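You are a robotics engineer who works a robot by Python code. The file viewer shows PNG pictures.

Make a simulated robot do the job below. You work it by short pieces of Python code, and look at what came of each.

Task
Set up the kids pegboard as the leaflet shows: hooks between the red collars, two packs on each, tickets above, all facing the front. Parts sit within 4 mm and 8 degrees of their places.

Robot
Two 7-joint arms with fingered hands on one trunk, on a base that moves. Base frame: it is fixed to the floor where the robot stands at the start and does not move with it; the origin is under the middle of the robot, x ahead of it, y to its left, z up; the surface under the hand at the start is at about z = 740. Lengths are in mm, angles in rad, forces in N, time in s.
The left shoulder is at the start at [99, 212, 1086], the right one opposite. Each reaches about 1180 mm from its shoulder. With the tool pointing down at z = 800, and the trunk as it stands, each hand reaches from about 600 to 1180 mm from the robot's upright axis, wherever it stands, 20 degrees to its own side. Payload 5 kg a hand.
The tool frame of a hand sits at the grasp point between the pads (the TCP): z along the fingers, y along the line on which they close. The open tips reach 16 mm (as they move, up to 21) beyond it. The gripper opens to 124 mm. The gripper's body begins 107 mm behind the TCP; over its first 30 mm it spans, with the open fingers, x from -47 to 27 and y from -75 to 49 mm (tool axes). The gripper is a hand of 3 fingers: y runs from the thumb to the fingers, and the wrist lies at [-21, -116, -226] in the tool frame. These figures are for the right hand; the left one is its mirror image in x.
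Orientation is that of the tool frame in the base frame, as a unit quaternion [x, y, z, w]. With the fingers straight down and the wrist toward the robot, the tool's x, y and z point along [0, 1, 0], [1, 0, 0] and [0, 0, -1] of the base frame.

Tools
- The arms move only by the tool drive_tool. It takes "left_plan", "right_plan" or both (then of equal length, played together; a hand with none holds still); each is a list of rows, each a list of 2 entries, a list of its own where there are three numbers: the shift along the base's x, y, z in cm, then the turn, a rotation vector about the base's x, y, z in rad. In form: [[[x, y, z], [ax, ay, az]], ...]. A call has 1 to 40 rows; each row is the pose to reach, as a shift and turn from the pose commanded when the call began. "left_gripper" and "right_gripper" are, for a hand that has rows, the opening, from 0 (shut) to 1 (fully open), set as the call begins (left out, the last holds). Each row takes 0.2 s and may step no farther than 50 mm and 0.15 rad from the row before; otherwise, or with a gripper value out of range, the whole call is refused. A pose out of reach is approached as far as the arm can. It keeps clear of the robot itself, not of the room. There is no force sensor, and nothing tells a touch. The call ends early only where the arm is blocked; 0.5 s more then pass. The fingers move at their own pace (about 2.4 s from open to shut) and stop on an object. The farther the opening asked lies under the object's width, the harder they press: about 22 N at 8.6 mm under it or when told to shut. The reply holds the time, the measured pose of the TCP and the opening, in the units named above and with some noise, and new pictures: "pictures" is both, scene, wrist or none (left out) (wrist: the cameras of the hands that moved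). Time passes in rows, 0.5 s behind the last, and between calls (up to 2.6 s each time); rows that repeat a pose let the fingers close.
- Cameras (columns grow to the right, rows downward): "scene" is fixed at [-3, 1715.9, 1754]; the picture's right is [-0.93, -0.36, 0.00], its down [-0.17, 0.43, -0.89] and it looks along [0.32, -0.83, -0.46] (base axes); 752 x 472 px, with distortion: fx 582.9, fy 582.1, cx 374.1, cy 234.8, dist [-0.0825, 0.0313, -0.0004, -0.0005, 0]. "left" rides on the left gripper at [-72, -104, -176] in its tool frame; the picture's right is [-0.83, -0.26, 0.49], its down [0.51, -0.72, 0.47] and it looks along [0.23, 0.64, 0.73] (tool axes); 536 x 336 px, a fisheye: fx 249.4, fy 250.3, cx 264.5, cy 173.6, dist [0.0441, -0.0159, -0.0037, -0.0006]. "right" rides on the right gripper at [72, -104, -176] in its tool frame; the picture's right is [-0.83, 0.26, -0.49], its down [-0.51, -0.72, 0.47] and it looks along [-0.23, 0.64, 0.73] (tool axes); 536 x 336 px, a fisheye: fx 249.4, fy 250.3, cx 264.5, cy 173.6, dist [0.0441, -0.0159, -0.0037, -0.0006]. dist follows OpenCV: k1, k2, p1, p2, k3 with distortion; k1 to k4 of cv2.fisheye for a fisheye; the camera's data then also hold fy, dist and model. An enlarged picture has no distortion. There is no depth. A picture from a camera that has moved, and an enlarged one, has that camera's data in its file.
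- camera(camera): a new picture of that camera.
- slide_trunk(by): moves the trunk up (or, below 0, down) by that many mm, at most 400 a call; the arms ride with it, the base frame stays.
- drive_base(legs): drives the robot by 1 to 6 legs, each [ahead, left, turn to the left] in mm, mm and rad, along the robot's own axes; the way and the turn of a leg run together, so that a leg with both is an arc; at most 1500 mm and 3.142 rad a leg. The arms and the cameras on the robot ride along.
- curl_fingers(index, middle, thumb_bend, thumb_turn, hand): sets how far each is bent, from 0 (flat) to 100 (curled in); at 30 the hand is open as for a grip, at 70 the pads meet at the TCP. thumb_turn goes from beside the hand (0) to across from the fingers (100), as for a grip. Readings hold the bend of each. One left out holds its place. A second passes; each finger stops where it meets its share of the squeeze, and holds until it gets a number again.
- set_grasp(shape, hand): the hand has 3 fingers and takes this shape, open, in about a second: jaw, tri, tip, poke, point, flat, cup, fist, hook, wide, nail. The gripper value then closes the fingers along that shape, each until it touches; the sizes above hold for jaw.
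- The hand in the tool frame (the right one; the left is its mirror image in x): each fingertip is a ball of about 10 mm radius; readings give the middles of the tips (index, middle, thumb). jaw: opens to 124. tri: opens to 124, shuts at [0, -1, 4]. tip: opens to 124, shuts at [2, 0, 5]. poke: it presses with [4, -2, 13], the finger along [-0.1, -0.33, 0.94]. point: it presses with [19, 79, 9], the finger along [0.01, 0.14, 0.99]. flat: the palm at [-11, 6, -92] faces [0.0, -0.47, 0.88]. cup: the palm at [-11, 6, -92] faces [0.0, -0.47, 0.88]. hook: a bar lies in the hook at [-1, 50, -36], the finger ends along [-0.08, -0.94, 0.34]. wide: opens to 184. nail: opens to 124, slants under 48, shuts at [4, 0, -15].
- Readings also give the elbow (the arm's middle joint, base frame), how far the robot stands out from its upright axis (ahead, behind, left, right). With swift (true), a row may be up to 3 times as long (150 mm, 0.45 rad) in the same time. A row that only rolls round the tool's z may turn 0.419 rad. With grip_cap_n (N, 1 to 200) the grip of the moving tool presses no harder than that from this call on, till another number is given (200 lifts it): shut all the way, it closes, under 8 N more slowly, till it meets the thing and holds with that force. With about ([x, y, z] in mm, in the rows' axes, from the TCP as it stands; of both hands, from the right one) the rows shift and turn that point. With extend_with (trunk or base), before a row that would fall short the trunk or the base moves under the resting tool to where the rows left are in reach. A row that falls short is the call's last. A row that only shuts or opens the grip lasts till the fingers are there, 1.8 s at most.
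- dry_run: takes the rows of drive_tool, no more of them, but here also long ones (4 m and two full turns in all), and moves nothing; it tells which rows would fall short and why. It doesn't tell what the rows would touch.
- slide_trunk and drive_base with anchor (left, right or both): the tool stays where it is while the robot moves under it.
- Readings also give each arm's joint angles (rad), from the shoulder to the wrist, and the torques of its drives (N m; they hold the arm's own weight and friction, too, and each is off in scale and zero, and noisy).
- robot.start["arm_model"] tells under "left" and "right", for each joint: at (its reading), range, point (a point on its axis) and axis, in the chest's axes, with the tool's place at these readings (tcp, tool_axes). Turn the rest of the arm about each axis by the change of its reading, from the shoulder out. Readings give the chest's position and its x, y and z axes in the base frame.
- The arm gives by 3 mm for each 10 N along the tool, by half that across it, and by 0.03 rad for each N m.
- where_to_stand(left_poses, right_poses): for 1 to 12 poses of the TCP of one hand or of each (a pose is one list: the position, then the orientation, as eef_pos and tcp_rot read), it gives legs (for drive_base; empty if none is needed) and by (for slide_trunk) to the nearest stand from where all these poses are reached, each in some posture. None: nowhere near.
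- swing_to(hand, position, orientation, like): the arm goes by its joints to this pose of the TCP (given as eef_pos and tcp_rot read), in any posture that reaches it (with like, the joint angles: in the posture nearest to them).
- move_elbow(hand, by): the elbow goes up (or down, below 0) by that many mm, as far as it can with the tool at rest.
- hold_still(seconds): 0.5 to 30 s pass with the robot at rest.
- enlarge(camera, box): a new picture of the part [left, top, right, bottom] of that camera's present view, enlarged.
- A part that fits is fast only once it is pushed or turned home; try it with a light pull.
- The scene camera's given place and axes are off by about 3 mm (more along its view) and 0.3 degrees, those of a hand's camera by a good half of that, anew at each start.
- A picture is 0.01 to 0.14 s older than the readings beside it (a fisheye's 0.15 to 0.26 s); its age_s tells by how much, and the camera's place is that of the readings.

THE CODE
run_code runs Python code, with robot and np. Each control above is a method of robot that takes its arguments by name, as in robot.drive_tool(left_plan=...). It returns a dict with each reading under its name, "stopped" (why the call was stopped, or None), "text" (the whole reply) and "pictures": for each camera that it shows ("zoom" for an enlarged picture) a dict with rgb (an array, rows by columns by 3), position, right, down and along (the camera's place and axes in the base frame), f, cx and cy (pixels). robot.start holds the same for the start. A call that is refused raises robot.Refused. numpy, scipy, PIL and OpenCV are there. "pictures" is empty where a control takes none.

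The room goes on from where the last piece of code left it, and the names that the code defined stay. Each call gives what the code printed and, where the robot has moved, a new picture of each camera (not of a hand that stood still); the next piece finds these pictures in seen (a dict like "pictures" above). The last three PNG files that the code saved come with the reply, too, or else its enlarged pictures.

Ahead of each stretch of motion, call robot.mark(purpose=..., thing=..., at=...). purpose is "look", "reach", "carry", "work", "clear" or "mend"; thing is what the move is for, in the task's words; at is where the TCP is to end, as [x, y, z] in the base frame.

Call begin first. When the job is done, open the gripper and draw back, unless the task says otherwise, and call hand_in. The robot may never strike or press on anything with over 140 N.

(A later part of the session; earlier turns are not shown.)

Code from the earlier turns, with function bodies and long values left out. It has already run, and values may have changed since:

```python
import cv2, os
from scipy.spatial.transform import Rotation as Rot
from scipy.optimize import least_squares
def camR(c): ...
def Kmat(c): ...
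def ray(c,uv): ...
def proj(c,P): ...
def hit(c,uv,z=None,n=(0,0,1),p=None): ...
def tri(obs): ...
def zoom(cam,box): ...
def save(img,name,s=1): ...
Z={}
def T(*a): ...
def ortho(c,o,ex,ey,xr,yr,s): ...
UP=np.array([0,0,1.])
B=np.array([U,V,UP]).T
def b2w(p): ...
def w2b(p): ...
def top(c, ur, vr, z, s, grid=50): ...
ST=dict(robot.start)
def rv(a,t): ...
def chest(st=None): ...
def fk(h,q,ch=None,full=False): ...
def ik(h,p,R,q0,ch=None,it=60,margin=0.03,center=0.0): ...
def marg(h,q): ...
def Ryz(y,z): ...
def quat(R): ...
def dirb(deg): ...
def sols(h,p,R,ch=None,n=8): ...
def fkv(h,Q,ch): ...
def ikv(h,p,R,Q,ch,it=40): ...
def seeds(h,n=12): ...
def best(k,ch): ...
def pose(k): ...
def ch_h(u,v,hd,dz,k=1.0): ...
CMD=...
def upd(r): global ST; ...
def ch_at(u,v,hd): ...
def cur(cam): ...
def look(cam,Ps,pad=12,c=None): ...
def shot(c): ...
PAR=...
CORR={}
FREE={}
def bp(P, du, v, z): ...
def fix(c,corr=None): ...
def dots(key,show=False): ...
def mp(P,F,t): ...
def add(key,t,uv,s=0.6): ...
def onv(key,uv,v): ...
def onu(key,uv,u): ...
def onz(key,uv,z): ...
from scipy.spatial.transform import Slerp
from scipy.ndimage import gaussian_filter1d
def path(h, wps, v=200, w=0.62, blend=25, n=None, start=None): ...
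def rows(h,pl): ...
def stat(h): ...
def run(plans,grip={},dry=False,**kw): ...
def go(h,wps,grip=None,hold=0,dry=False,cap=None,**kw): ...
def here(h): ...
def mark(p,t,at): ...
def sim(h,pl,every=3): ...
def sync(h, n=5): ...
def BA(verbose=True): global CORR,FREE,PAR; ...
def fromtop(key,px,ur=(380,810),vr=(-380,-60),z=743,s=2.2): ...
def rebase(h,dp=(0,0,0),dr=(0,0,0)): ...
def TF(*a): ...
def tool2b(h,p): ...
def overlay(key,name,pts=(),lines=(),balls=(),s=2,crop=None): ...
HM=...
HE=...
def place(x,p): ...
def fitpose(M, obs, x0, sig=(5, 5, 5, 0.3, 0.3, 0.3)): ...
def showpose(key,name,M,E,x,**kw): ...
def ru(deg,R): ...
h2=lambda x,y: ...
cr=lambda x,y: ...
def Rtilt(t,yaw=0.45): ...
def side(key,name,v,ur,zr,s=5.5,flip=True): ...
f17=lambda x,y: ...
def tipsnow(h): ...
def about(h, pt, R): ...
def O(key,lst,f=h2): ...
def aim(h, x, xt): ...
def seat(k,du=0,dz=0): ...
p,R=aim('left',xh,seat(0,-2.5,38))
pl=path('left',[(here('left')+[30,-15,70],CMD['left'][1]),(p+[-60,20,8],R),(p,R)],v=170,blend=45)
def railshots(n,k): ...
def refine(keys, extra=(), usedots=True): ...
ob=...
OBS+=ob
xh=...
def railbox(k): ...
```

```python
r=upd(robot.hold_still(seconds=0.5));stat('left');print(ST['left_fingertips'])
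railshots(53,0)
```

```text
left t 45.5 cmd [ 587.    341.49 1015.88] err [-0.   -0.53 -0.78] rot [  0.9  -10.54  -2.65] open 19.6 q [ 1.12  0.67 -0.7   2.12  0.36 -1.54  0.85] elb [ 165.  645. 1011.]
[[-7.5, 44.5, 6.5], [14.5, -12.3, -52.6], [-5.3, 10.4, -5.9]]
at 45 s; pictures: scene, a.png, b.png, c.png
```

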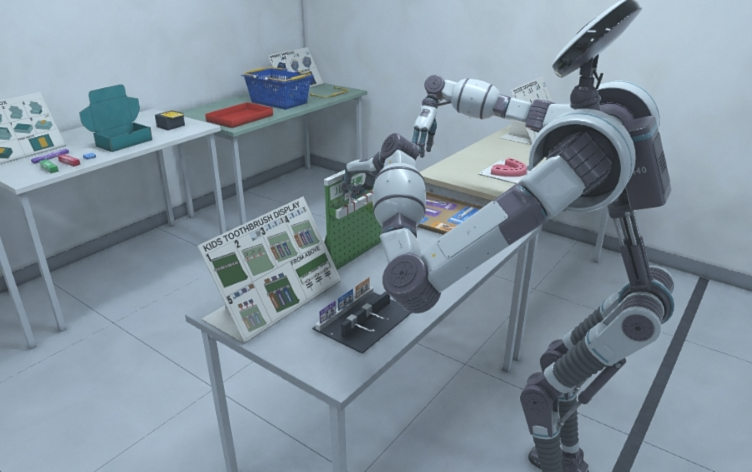

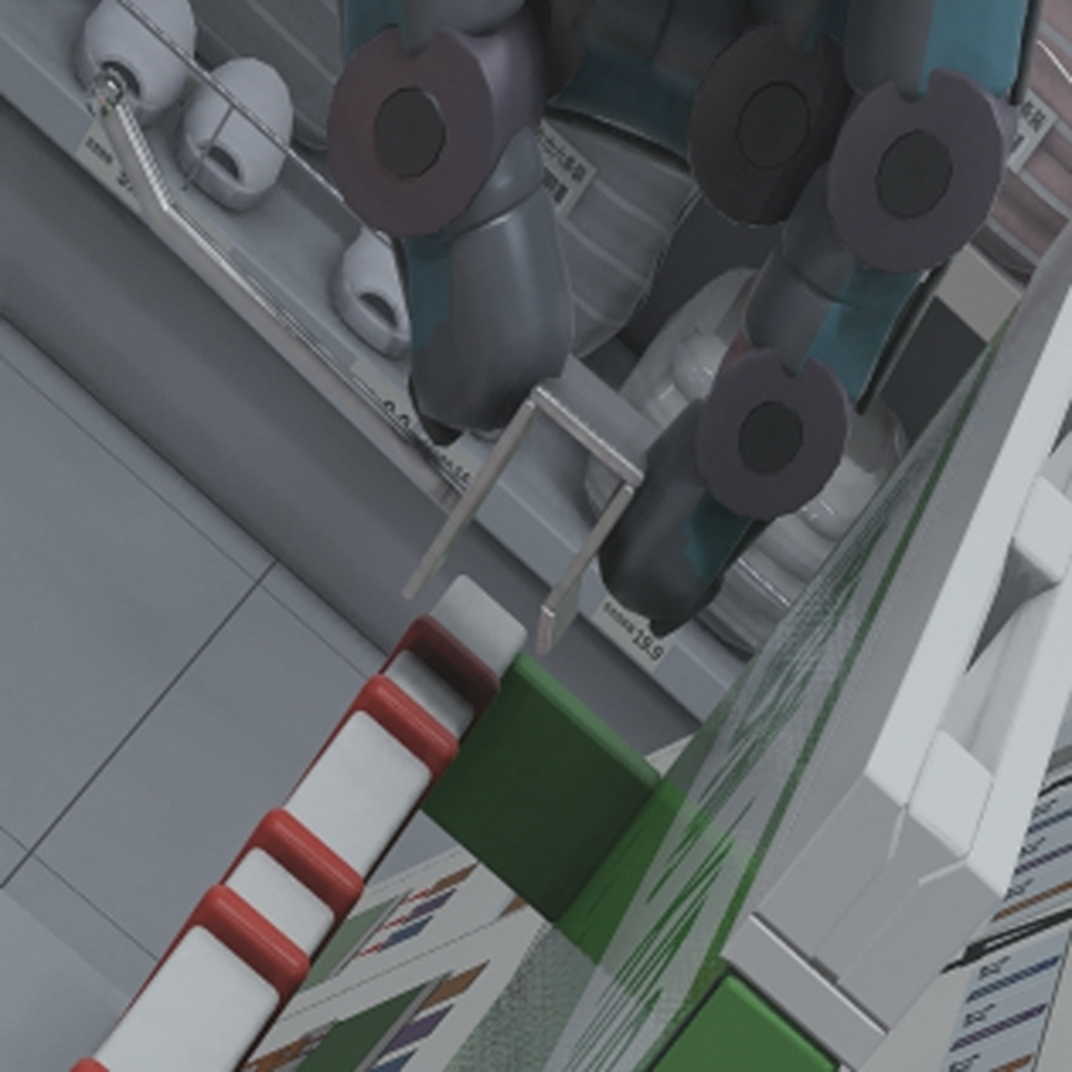

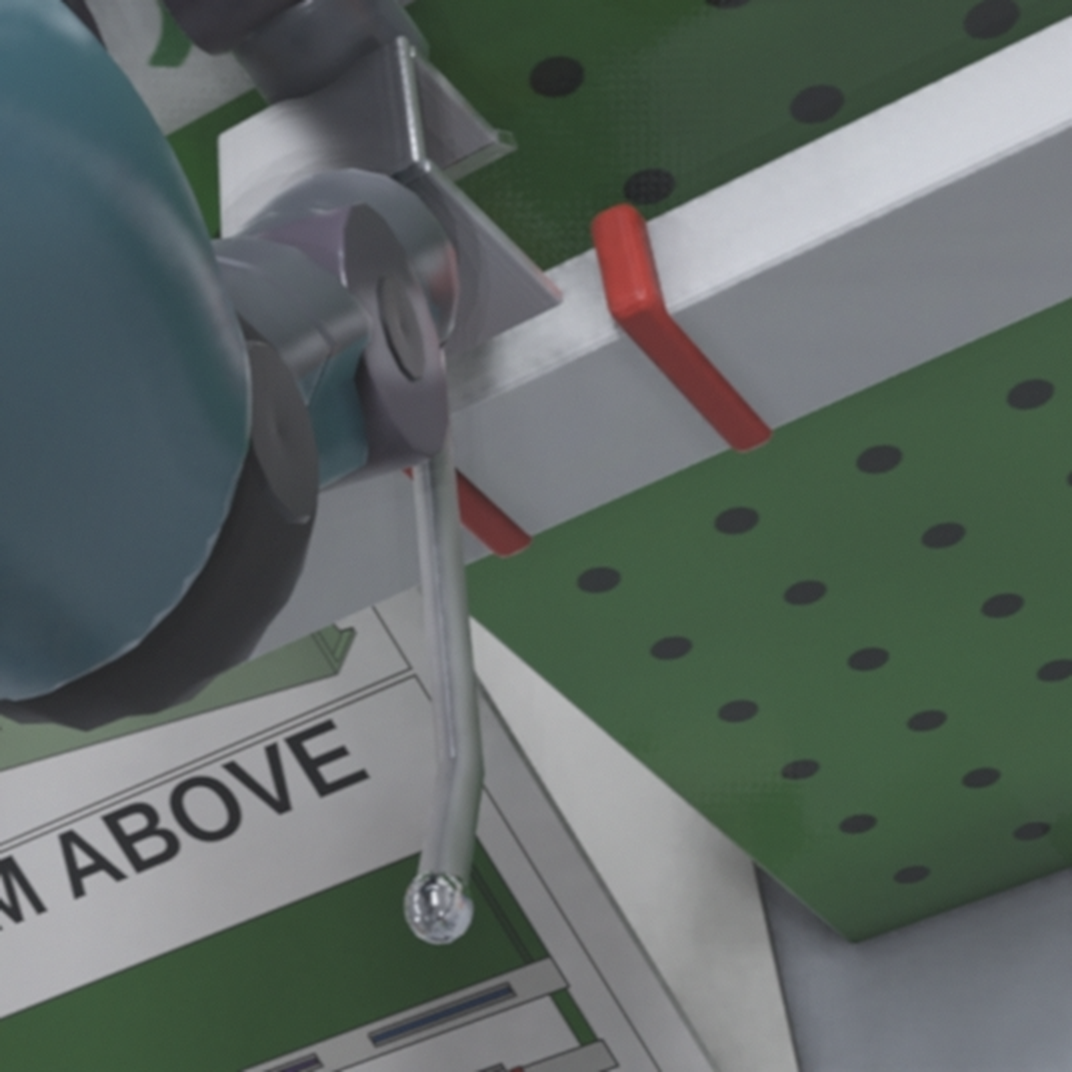

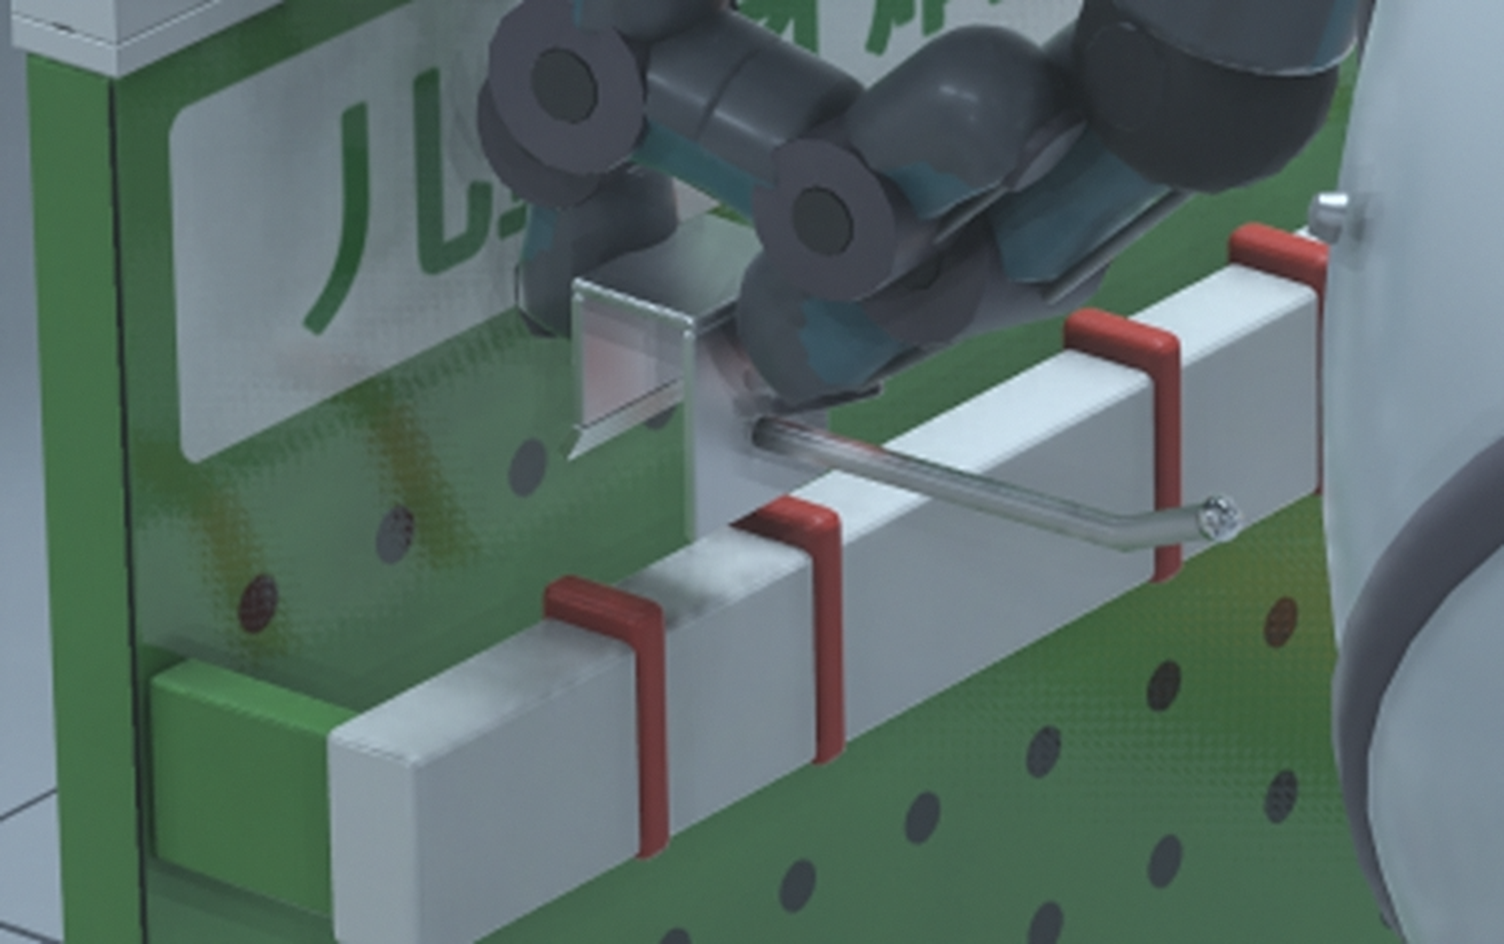

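```python
def match(ref,key,ts,half=7,s=5,thr=0.75):
    # find board points of a reference picture again in a new picture from about the same place
    a,b=fix(Z[ref]),fix(Z[key]);out=[];H,W=b['rgb'].shape[:2]
    for t in ts:
        p=b2w(mp(PAR,FREE,t));d=p-a['position'];d/=np.linalg.norm(d);e1=np.cross(d,UP);e1/=np.linalg.norm(e1);e2=np.cross(d,e1)
        ok=True
        for c in (a,b):
            uv=proj(c,[p+e1*i*(half+4)+e2*j*(half+4) for i in(-1,1) for j in(-1,1)])
            if uv.min()<0 or uv[:,0].max()>c['rgb'].shape[1] or uv[:,1].max()>c['rgb'].shape[0]: ok=False
        if not ok: continue
        A=ortho(a,p,e1,e2,(-half,half+.01),(-half,half+.01),s);Bm=ortho(b,p,e1,e2,(-half-5,half+5.01),(-half-5,half+5.01),s)
        m=cv2.matchTemplate(Bm,A,cv2.TM_CCOEFF_NORMED);_,mx,_,l=cv2.minMaxLoc(m)
        if mx>thr: out.append((key,t,proj(b,p+e1*(l[0]/s-5)+e2*(l[1]/s-5))))
    return out
COLS=[('col',k,s_) for k in range(6) for s_ in(-1,1)]+[('top',-1,-1),('top',-1,1)]
ob=refine('R53',match('R52','R53',COLS),usedots=False)
ob=refine('L53',[('L53',('col',1,-1),h2(637,309)),('L53',('col',1,1),h2(617,212))]);OBS+=ob
xh=fitpose(HM,O('R53',[('tfr',(537,385)),('tbr',(644,477)),('fbr',(402,592)),('lr',(547,654)),('tip',(108,90)),('bend',(163,215))])+O('L53',[('tfr',(427,163)),('tbr',(405,38)),('tbl',(218,134)),('fbr',(563,296)),('bend',(461,766)),('tip',(439,908))])+O('S53',[('tbl',(574,281)),('tfl',(695,320)),('ll',(567,455)),('root',(766,433)),('bend',(1121,533)),('tip',(1220,516))]),seat(0,-2.5,38),sig=(5,10,5,.1,.1,.1))
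print(xh-seat(0))
side('R53','a.png',326,(590,660),(975,1045),s=13,flip=False)
c=fix(Z['L53'])
print('collar edges',[onu('L53',h2(*uv),611) for uv in [(612,315),(664,305),(738,449),(771,434),(500,554),(531,541)]],'plate',onu('L53',h2(563,296),xh[0]),onu('L53',h2(427,163),xh[0]))
```

```text
['R53'] 8 corr [1.35 0.74 0.27] [-0.29 -0.01  0.1 ] rms 0.15 [0.17 0.16 0.08 0.08 0.08 0.15 0.11 0.25]
['L53'] 14 corr [0.18 0.1  0.4 ] [-0.47 -0.13  0.15] rms 0.25 [0.73 0.51]
pos [ 607.01  337.86 1007.79] rot deg [-0.13 -0.32 -0.07] sd [0.17 0.33 0.19] [0.86 0.27 0.4 ] res [0.51 0.17 0.56 0.51 0.14 0.51 0.74 0.56 0.62 0.97 0.25 0.51 0.18 0.27 0.95 1.31 0.5  0.56]
[-1.82  0.04 37.42 -0.   -0.01 -0.01]
collar edges [array([611.  , 323.93, 987.84]), array([611.  , 318.42, 985.73]), array([611.  , 323.61, 957.2 ]), array([611.  , 319.12, 957.31]), array([611.  , 357.24, 956.95]), array([611.  , 352.77, 956.86])] plate [607.01 324.92 998.24] [ 607.01  325.91 1024.23]
at 45 s; pictures: a.png
```

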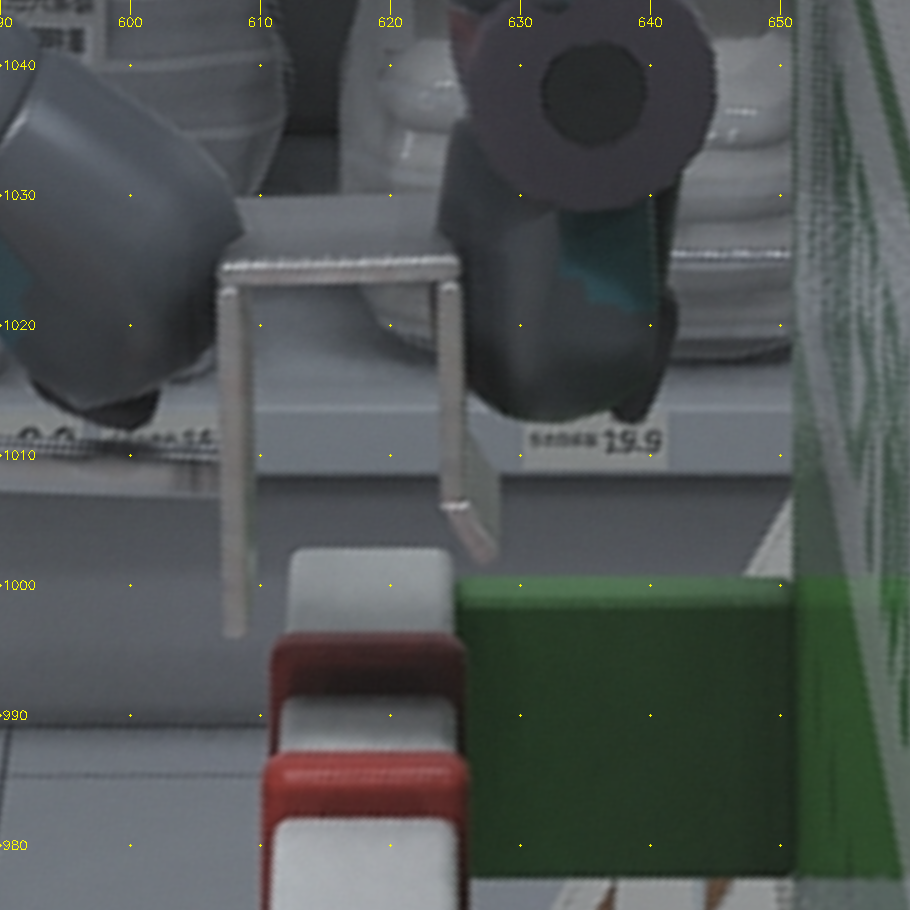

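```python
H0=here('left').copy()
mark('carry','hook',H0+[1.8,0.4,-39.5])
r=go('left',[(H0+[0.9,0.4,-12],None),(H0+[1.8,0.4,-18],None),(H0+[1.8,0.4,-39.5],None)],v=28,blend=2,hold=1)
print(ST['left_fingertips'],ST['left_bend'],ST['left_opening']);print(tipsnow('left'))
railshots(54,0)
ob=refine('R54',match('R52','R54',COLS),usedots=False)
side('R54','a.png',326,(580,660),(950,1020),s=12,flip=False)
save(Z['L54']['rgb'],'b.png',1.5);save(Z['S54']['rgb'],'c.png',1.5)
```

```text
left t 47.7 cmd [588.8  341.89 976.38] err [-0.95 -0.27  1.22] rot [  0.9  -10.54  -2.65] open 19.9 q [ 1.08  0.68 -0.73  2.09  0.32 -1.47  0.87] elb [150. 649. 999.]
[[-7.5, 44.5, 6.5], [14.5, -12.3, -52.6], [-5.2, 13.3, -6.1]] [47.0, 92.0, 80.0, 100.0] 19.9
[[ 633.14  338.34  981.69]
 [ 562.28  353.21 1025.98]
 [ 599.78  337.43  986.61]]
['R54'] 5 corr [1.53 0.7  0.22] [-0.23  0.19  0.16] rms 0.10 [0.07 0.09 0.08 0.16 0.09]
at 48 s; pictures: scene, left, a.png, b.png, c.png
```

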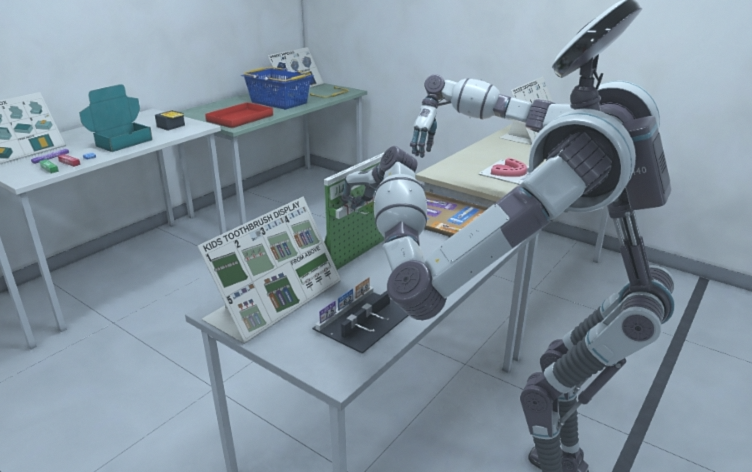

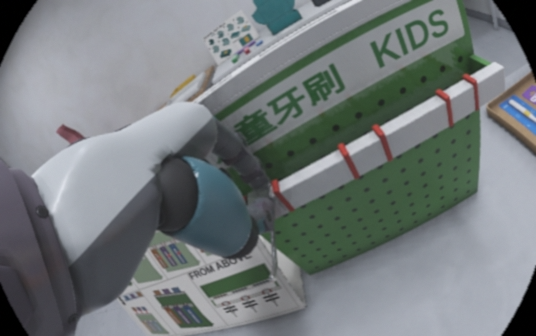

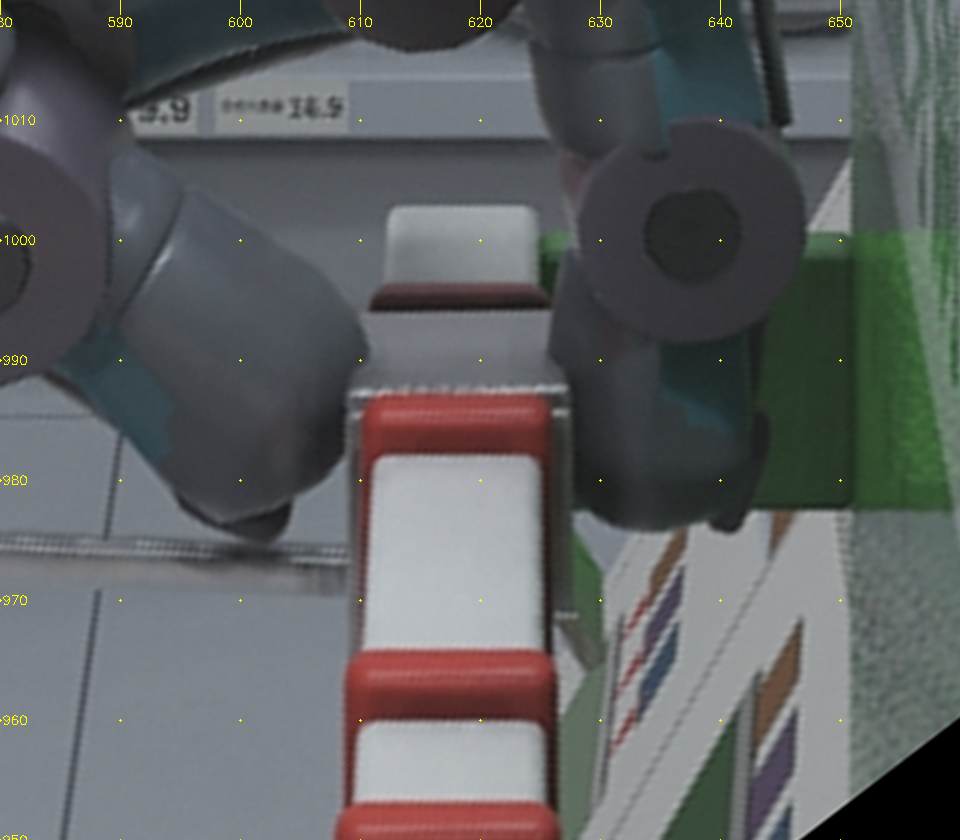

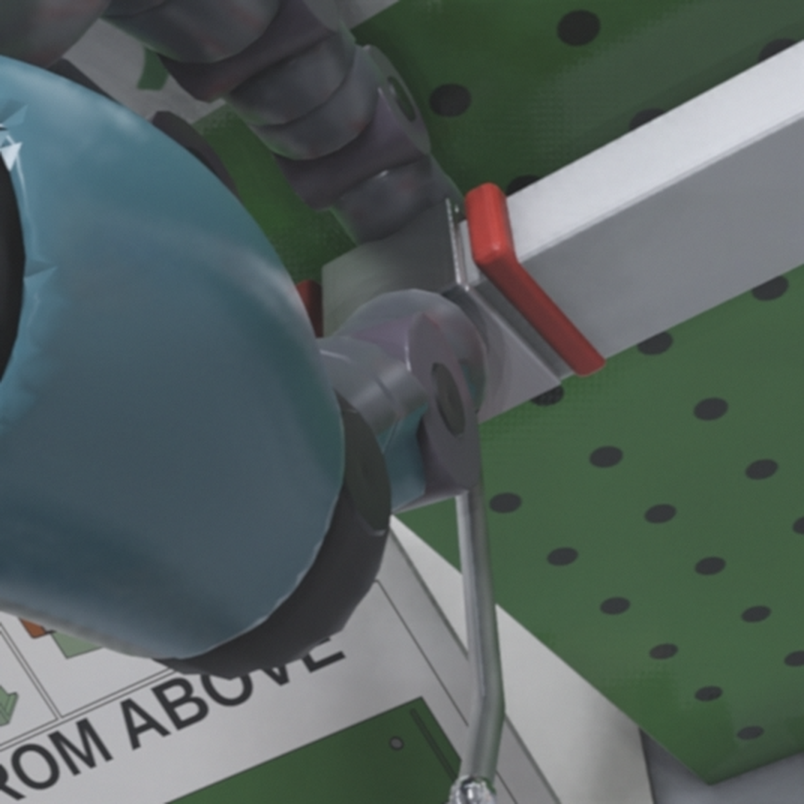

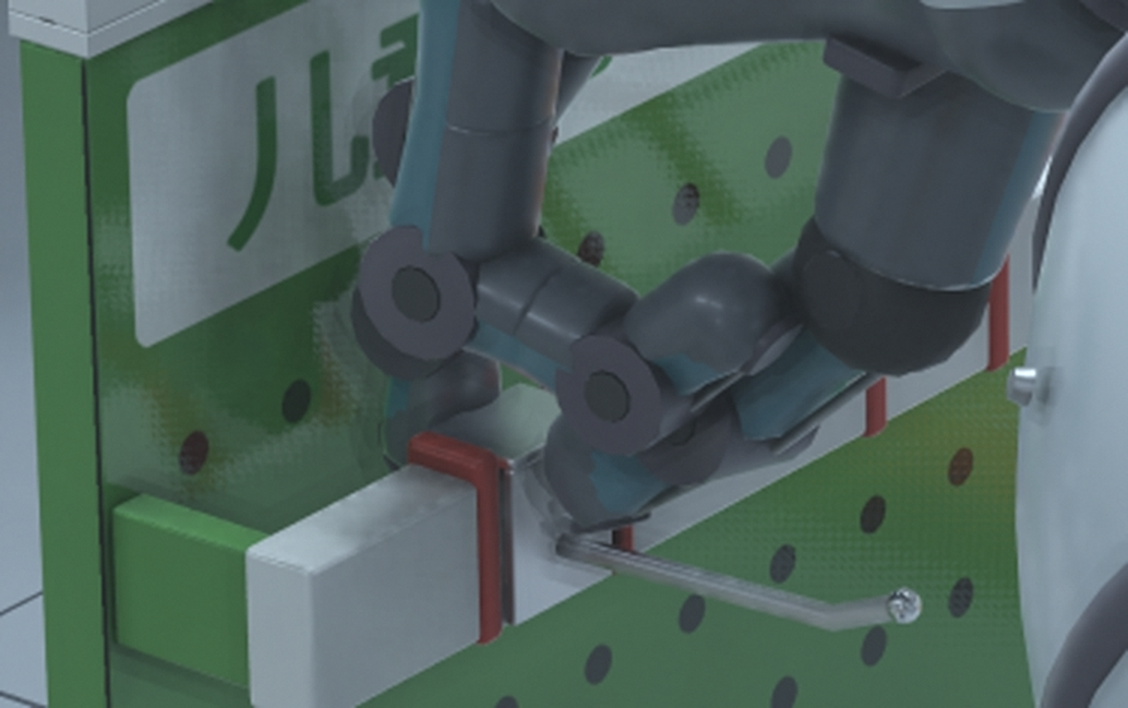

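```python
H1=here('left').copy()
mark('clear','hook',H1+[-25,0,35])
r=upd(robot.curl_fingers(hand='left',index=43.5,thumb_bend=79,middle=88));print(ST['time'],ST['left_fingertips'],ST['left_bend'],ST['left_opening']);stat('left')
railshots(55,0)
ob=refine('R55',match('R52','R55',COLS),usedots=False)
side('R55','a.png',326,(580,660),(950,1020),s=12,flip=False)
save(Z['L55']['rgb'],'b.png',1.5);save(Z['S55']['rgb'],'c.png',1.5)
```

```text
48.9 [[-7.8, 50.4, 5.7], [12.8, -14.9, -50.7], [-5.6, 8.4, -5.6]] [43.0, 91.0, 79.0, 100.0] 28.2
left t 48.9 cmd [588.8  341.89 976.38] err [-1.08 -0.2   0.82] rot [  0.9  -10.54  -2.65] open 28.2 q [ 1.07  0.68 -0.73  2.09  0.32 -1.47  0.87] elb [150. 649. 999.]
['R55'] 5 corr [1.8  1.01 0.37] [-0.2   0.05  0.14] rms 0.20 [0.38 0.04 0.04 0.16 0.17]
at 49 s; pictures: scene, left, a.png, b.png, c.png
```

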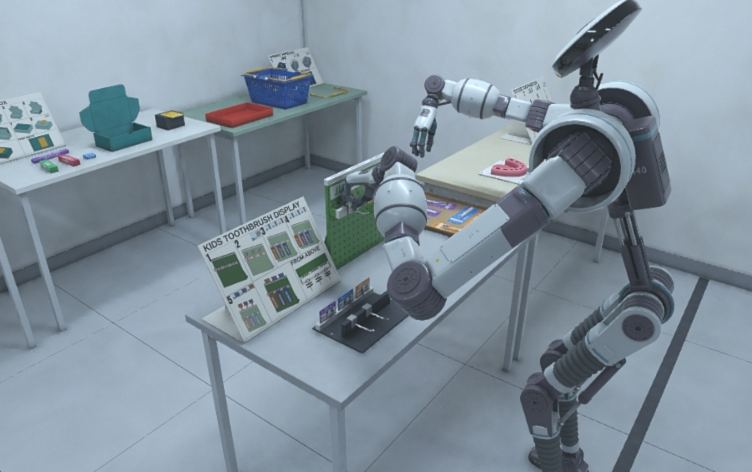

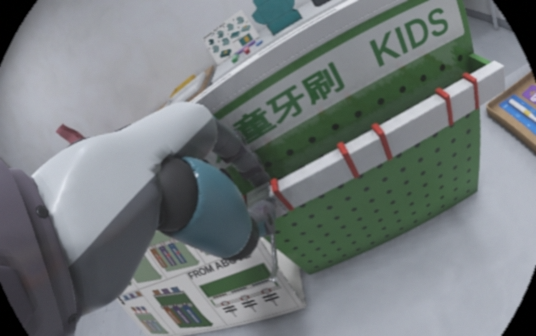

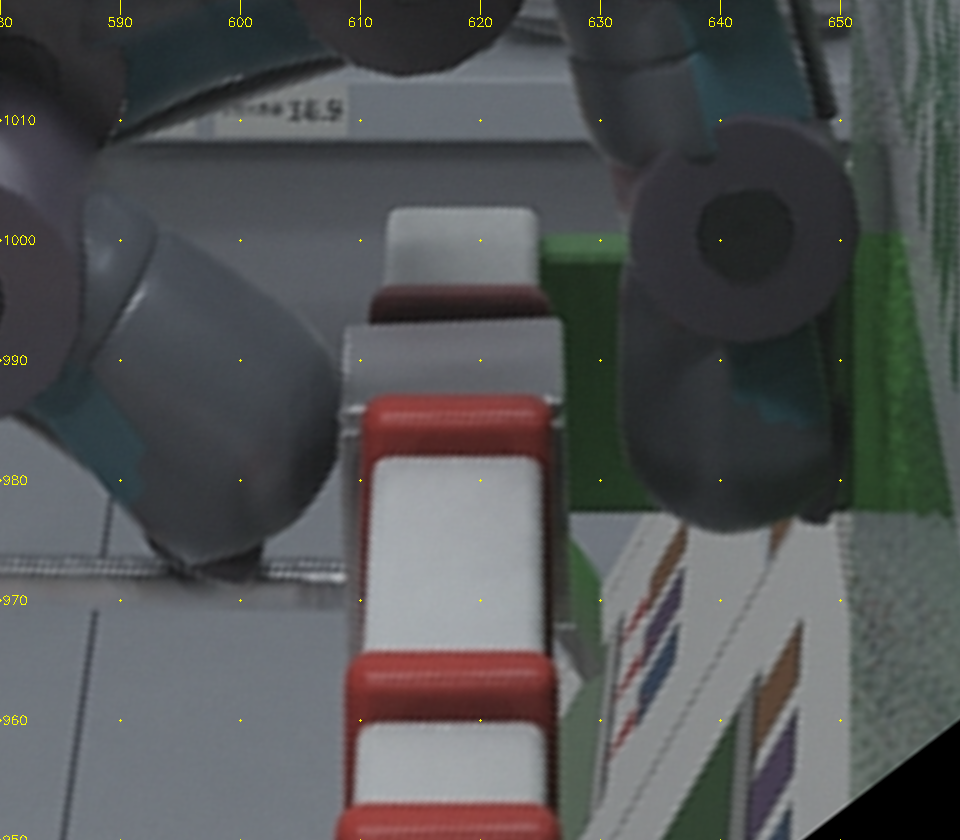

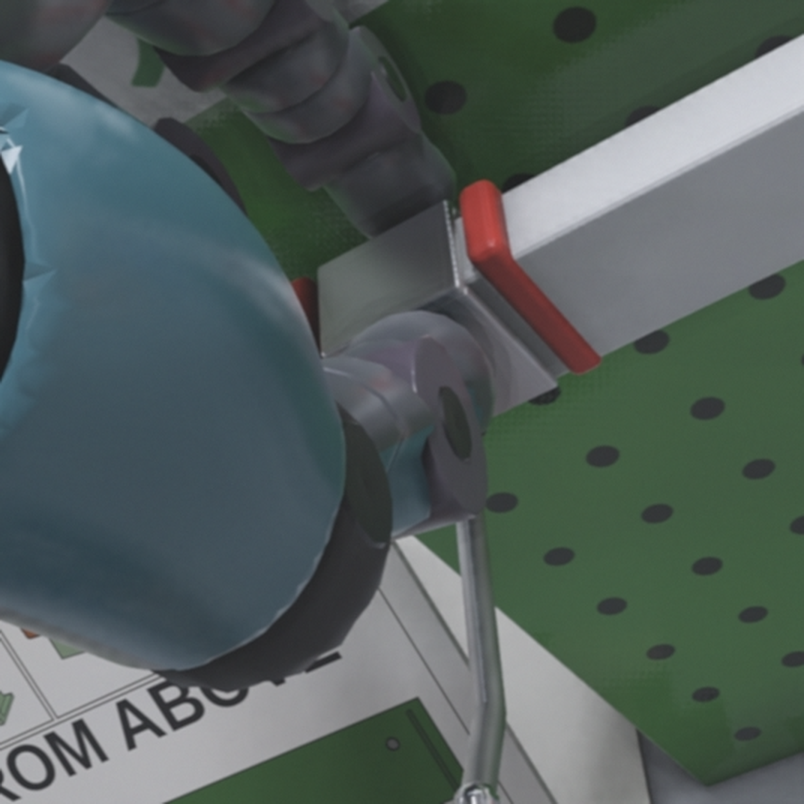

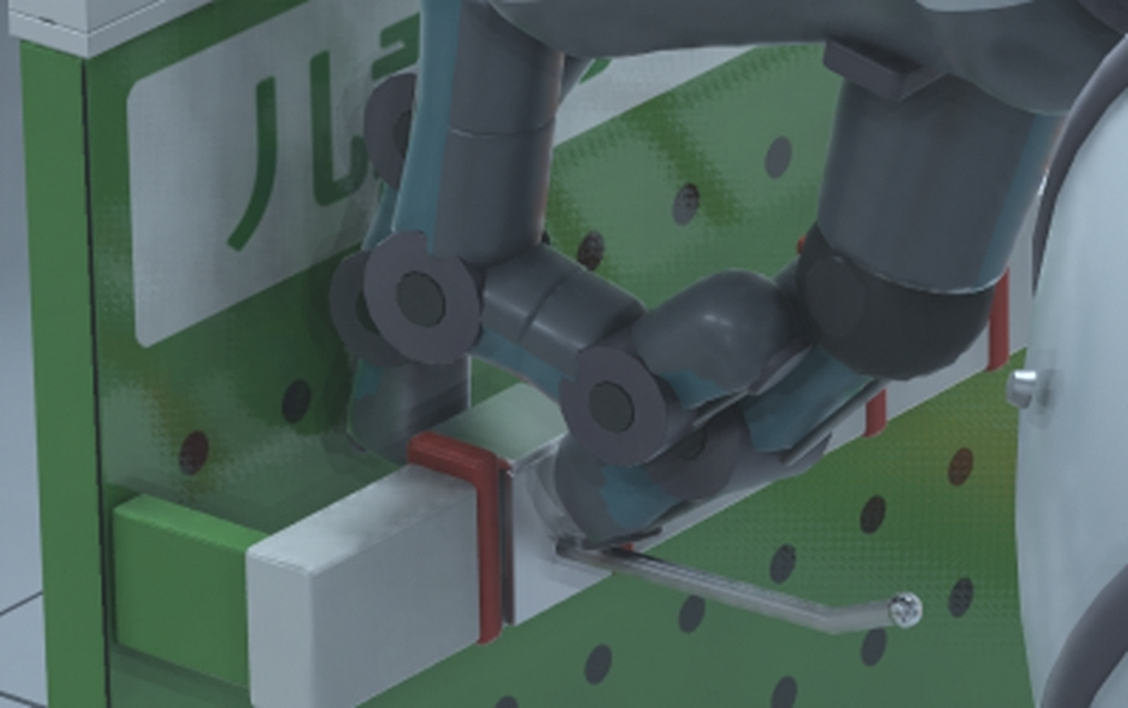

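```python
RS=Rtilt(14.5,4.0)
def hookgrasp(root): return np.array(root)+[-12.3,0.5,11.0]-w2b(RS@np.array([-7.0,8.5,-4.8]))
GB=hookgrasp([382.9,536.7,774.3]);print(GB)
def chain(h,*segs):
    pl=[];st=CMD[h]
    for wps,kw in segs:
        pl+=path(h,wps,start=st,**kw);st=pl[-1]
    return pl
def timed(h,pts,blend=0.12,start=None):
    # pts: (pos, R or None, speed to it); one flowing path whose speed changes along it
    p0,R0=start or CMD[h];ps=[p0];Rs=[R0];T_=[0]
    for p,R,v in pts:
        R=Rs[-1] if R is None else R;p=b2w(p)
        T_.append(T_[-1]+max(np.linalg.norm(p-ps[-1])/v,Rot.from_matrix(R@Rs[-1].T).magnitude()/0.66,1e-3));ps.append(p);Rs.append(R)
    ps=np.array(ps);T_=np.array(T_);pad=2*blend;n=int(np.ceil((T_[-1]+pad*1.5)/0.2));t=np.arange(-1,T_[-1]+2,0.01);tc=np.clip(t,0,T_[-1])
    P=np.array([np.interp(tc,T_,ps[:,i]) for i in range(3)]).T;Q=Slerp(T_,Rot.from_matrix(np.array(Rs)))(tc).as_quat()
    for i in range(1,len(Q)):
        if Q[i]@Q[i-1]<0: Q[i]*=-1
    P=gaussian_filter1d(P,blend/0.01,axis=0,mode='nearest');Q=gaussian_filter1d(Q,blend/0.01,axis=0,mode='nearest')
    ts=np.linspace(-pad*0.5,T_[-1]+pad,n+1)[1:]
    pl=[(np.array([np.interp(x,t,P[:,i]) for i in range(3)]),Rot.from_quat([np.interp(x,t,Q[:,i]) for i in range(4)]).as_matrix()) for x in ts]
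    pl[-1]=(ps[-1],Rs[-1]);return pl
def show(pl): print(len(pl),'rows',[tuple(np.round(w2b(p)).astype(int).tolist()) for p,R in pl])
pl=timed('left',[(H1+[-2.2,0,2],None,15),(H1+[-2.5,0,24],None,60),(H1+[-45,40,42],None,170),(GB+[25,-25,110],RS,220),(GB+[-1.3,0,40],RS,170),(GB+[-1.5,0,22],RS,70),(GB+[-1.5,0,3],RS,45),(GB,RS,15)])
show(pl);sim('left',pl,4);r=run({'left':pl},dry=True)
```

```text
[363.1  543.69 778.52]
19 rows [(588, 342, 978), (587, 342, 984), (585, 344, 995), (572, 355, 1006), (550, 376, 1011), (523, 400, 1000), (496, 424, 978), (468, 448, 955), (440, 473, 932), (413, 497, 909), (390, 517, 884), (376, 530, 855), (366, 540, 828), (362, 543, 809), (362, 544, 797), (362, 544, 788), (362, 544, 781), (363, 544, 779), (363, 544, 779)]
0 [588. 342. 978.] [ 1.08  0.68 -0.73  2.09  0.33 -1.49  0.87] e0 m0.42 [151. 649. 999.] [ 423.  345. 1172.]
4 [ 550.  376. 1011.] [ 1.06  0.77 -0.66  2.2   0.41 -1.52  0.87] e0 m0.31 [ 124.  685. 1018.] [ 385.  380. 1205.]
8 [440. 473. 932.] [ 0.62  1.15 -0.5   2.36  0.38 -1.16  1.02] e0 m0.15 [ -50.  782. 1087.] [ 272.  480. 1123.]
12 [366. 540. 828.] [ 0.16  1.39 -0.4   2.31  0.03 -0.8   1.37] e0 m0.21 [-121.  813. 1178.] [ 196.  549. 1017.]
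16 [362. 544. 781.] [ 0.14  1.31 -0.44  2.24 -0.05 -0.76  1.35] e0 m0.28 [-132.  802. 1140.] [193. 553. 971.]
18 [363. 544. 779.] [ 0.15  1.3  -0.44  2.23 -0.05 -0.75  1.35] e0 m0.28 [-133.  801. 1137.] [193. 553. 968.]
19 rows: every row is in reach
left fingertips at the last pose, as now bent (base frame): [[549.0, 401.0, 786.0], [477.0, 438.0, 823.0], [507.0, 413.0, 786.0]]
at 49 s; pictures: scene
```

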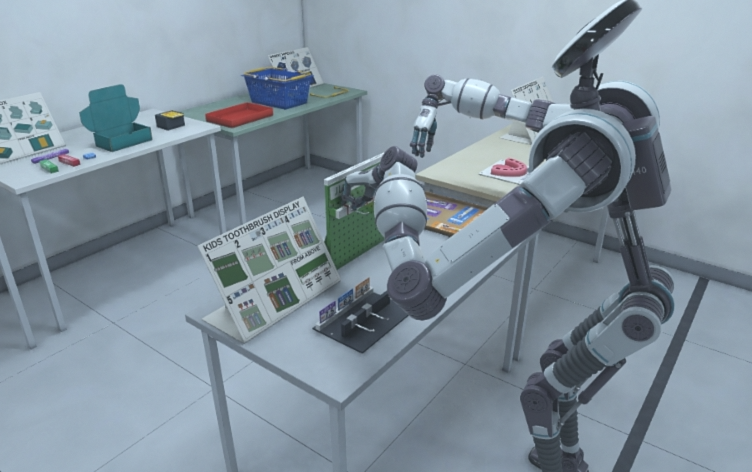

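```python
mark('reach','hook',GB)
r=run({'left':pl})
print(ST['left_fingertips'],ST['left_bend'],ST['left_opening']);print(tipsnow('left'))
def rackshots(n,v,dz=0):
    Z['R%d'%n]=look('right',[[420,v,770+dz],[360,v,790+dz],[400,v,830+dz]],2)
    Z['L%d'%n]=look('left',[[410,v-20,792+dz],[410,v+20,792+dz],[305,v,780+dz],[420,v-5,800+dz]],8)
    Z['S%d'%n]=look('scene',[[420,v,770+dz],[320,v,770+dz],[400,v,830+dz]],3)
    save(Z['R%d'%n]['rgb'][110:410,110:410],'a.png',3);save(Z['L%d'%n]['rgb'],'b.png',1.5);save(Z['S%d'%n]['rgb'],'c.png',1.3)
rackshots(56,536)
```

```text
left t 53.2 cmd [363.1  543.69 778.52] err [-0.89  0.54  1.68] rot [-1.6  -5.32 -1.22] open 28.2 q [ 0.15  1.3  -0.45  2.23 -0.05 -0.75  1.36] elb [-133.  802. 1136.]
[[-8.2, 52.2, 4.6], [13.6, -15.2, -50.7], [-4.7, 9.4, -5.0]] [43.0, 91.0, 79.0, 100.0] 28.2
[[414.29 539.61 789.1 ]
 [333.69 556.   825.31]
 [370.32 540.1  787.44]]
at 53 s; pictures: scene, left, a.png, b.png, c.png
```

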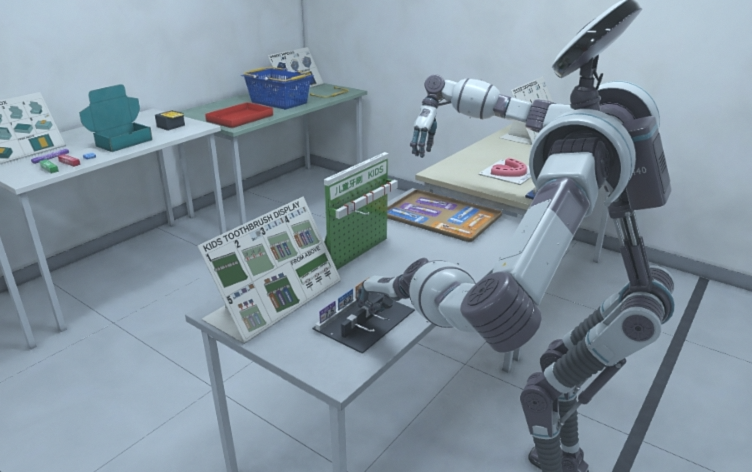

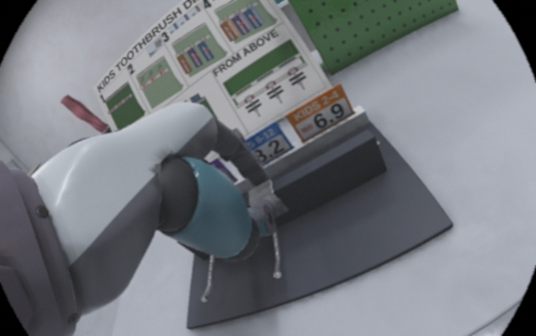

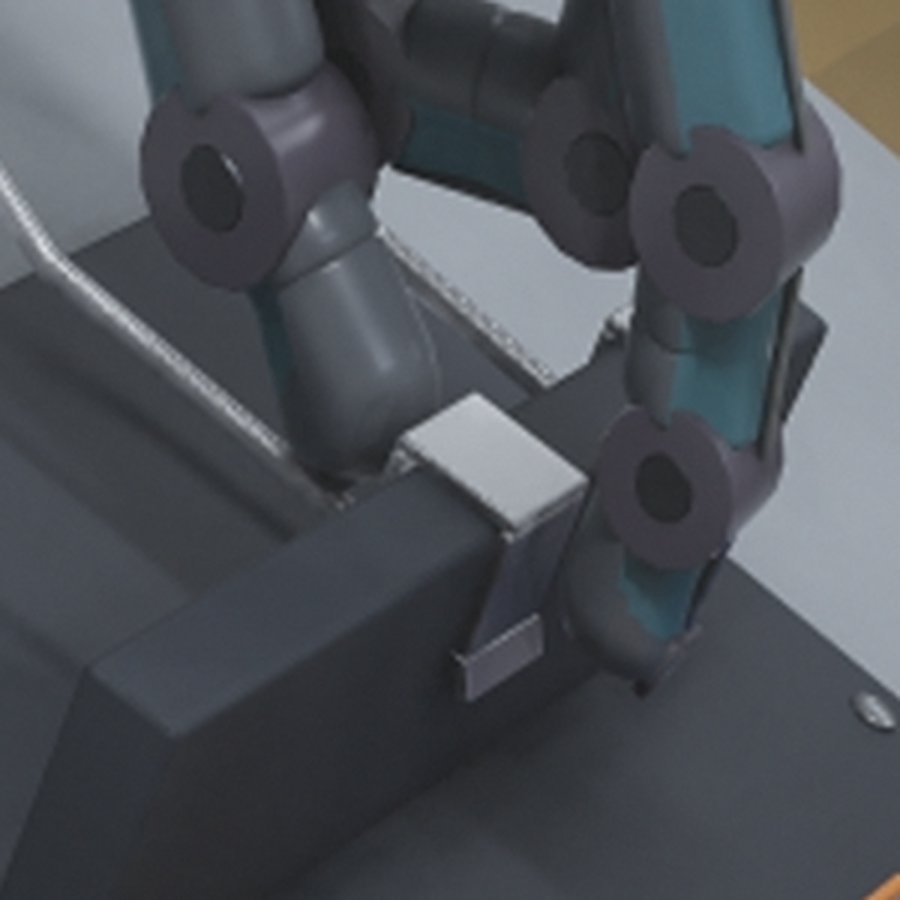

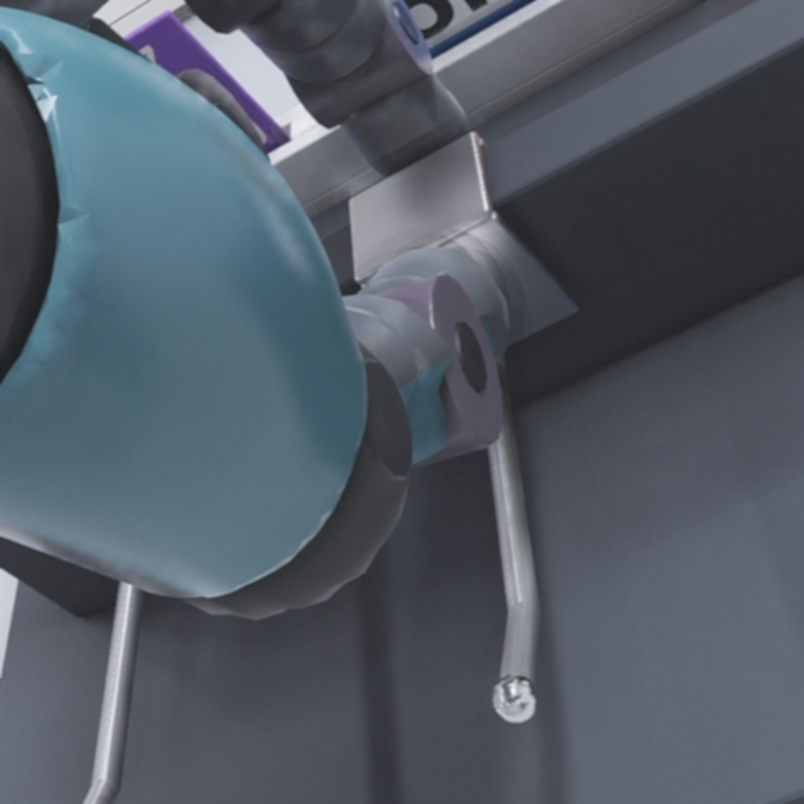

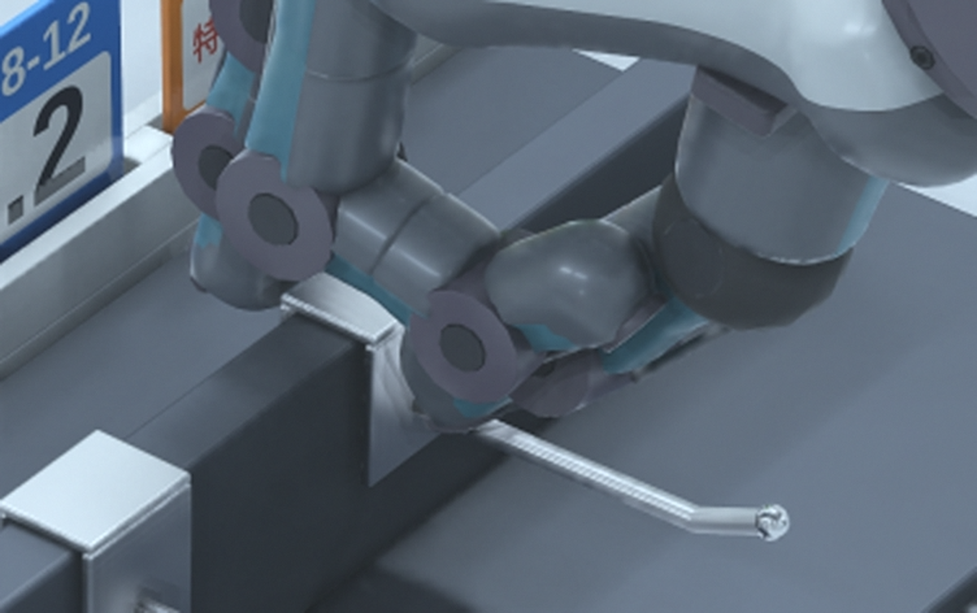

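```python
r=upd(robot.curl_fingers(hand='left',index=50,thumb_bend=81));print(ST['time'],ST['left_fingertips'],ST['left_bend'],ST['left_opening'],r['stopped']);stat('left')
print(tipsnow('left'));rackshots(57,536)
```

```text
54.3 [[-8.9, 45.1, 5.0], [13.1, -13.2, -49.7], [-4.9, 12.4, -5.5]] [47.0, 91.0, 80.0, 100.0] 19.6 None
left t 54.3 cmd [363.1  543.69 778.52] err [ 0.34 -0.45  1.08] rot [-1.74 -5.53  0.02] open 19.6 q [ 0.15  1.3  -0.45  2.23 -0.06 -0.75  1.36] elb [-131.  800. 1138.]
[[408.83 537.51 786.31]
 [337.12 554.63 824.25]
 [374.34 539.11 788.1 ]]
at 54 s; pictures: scene, left, a.png, b.png, c.png
```

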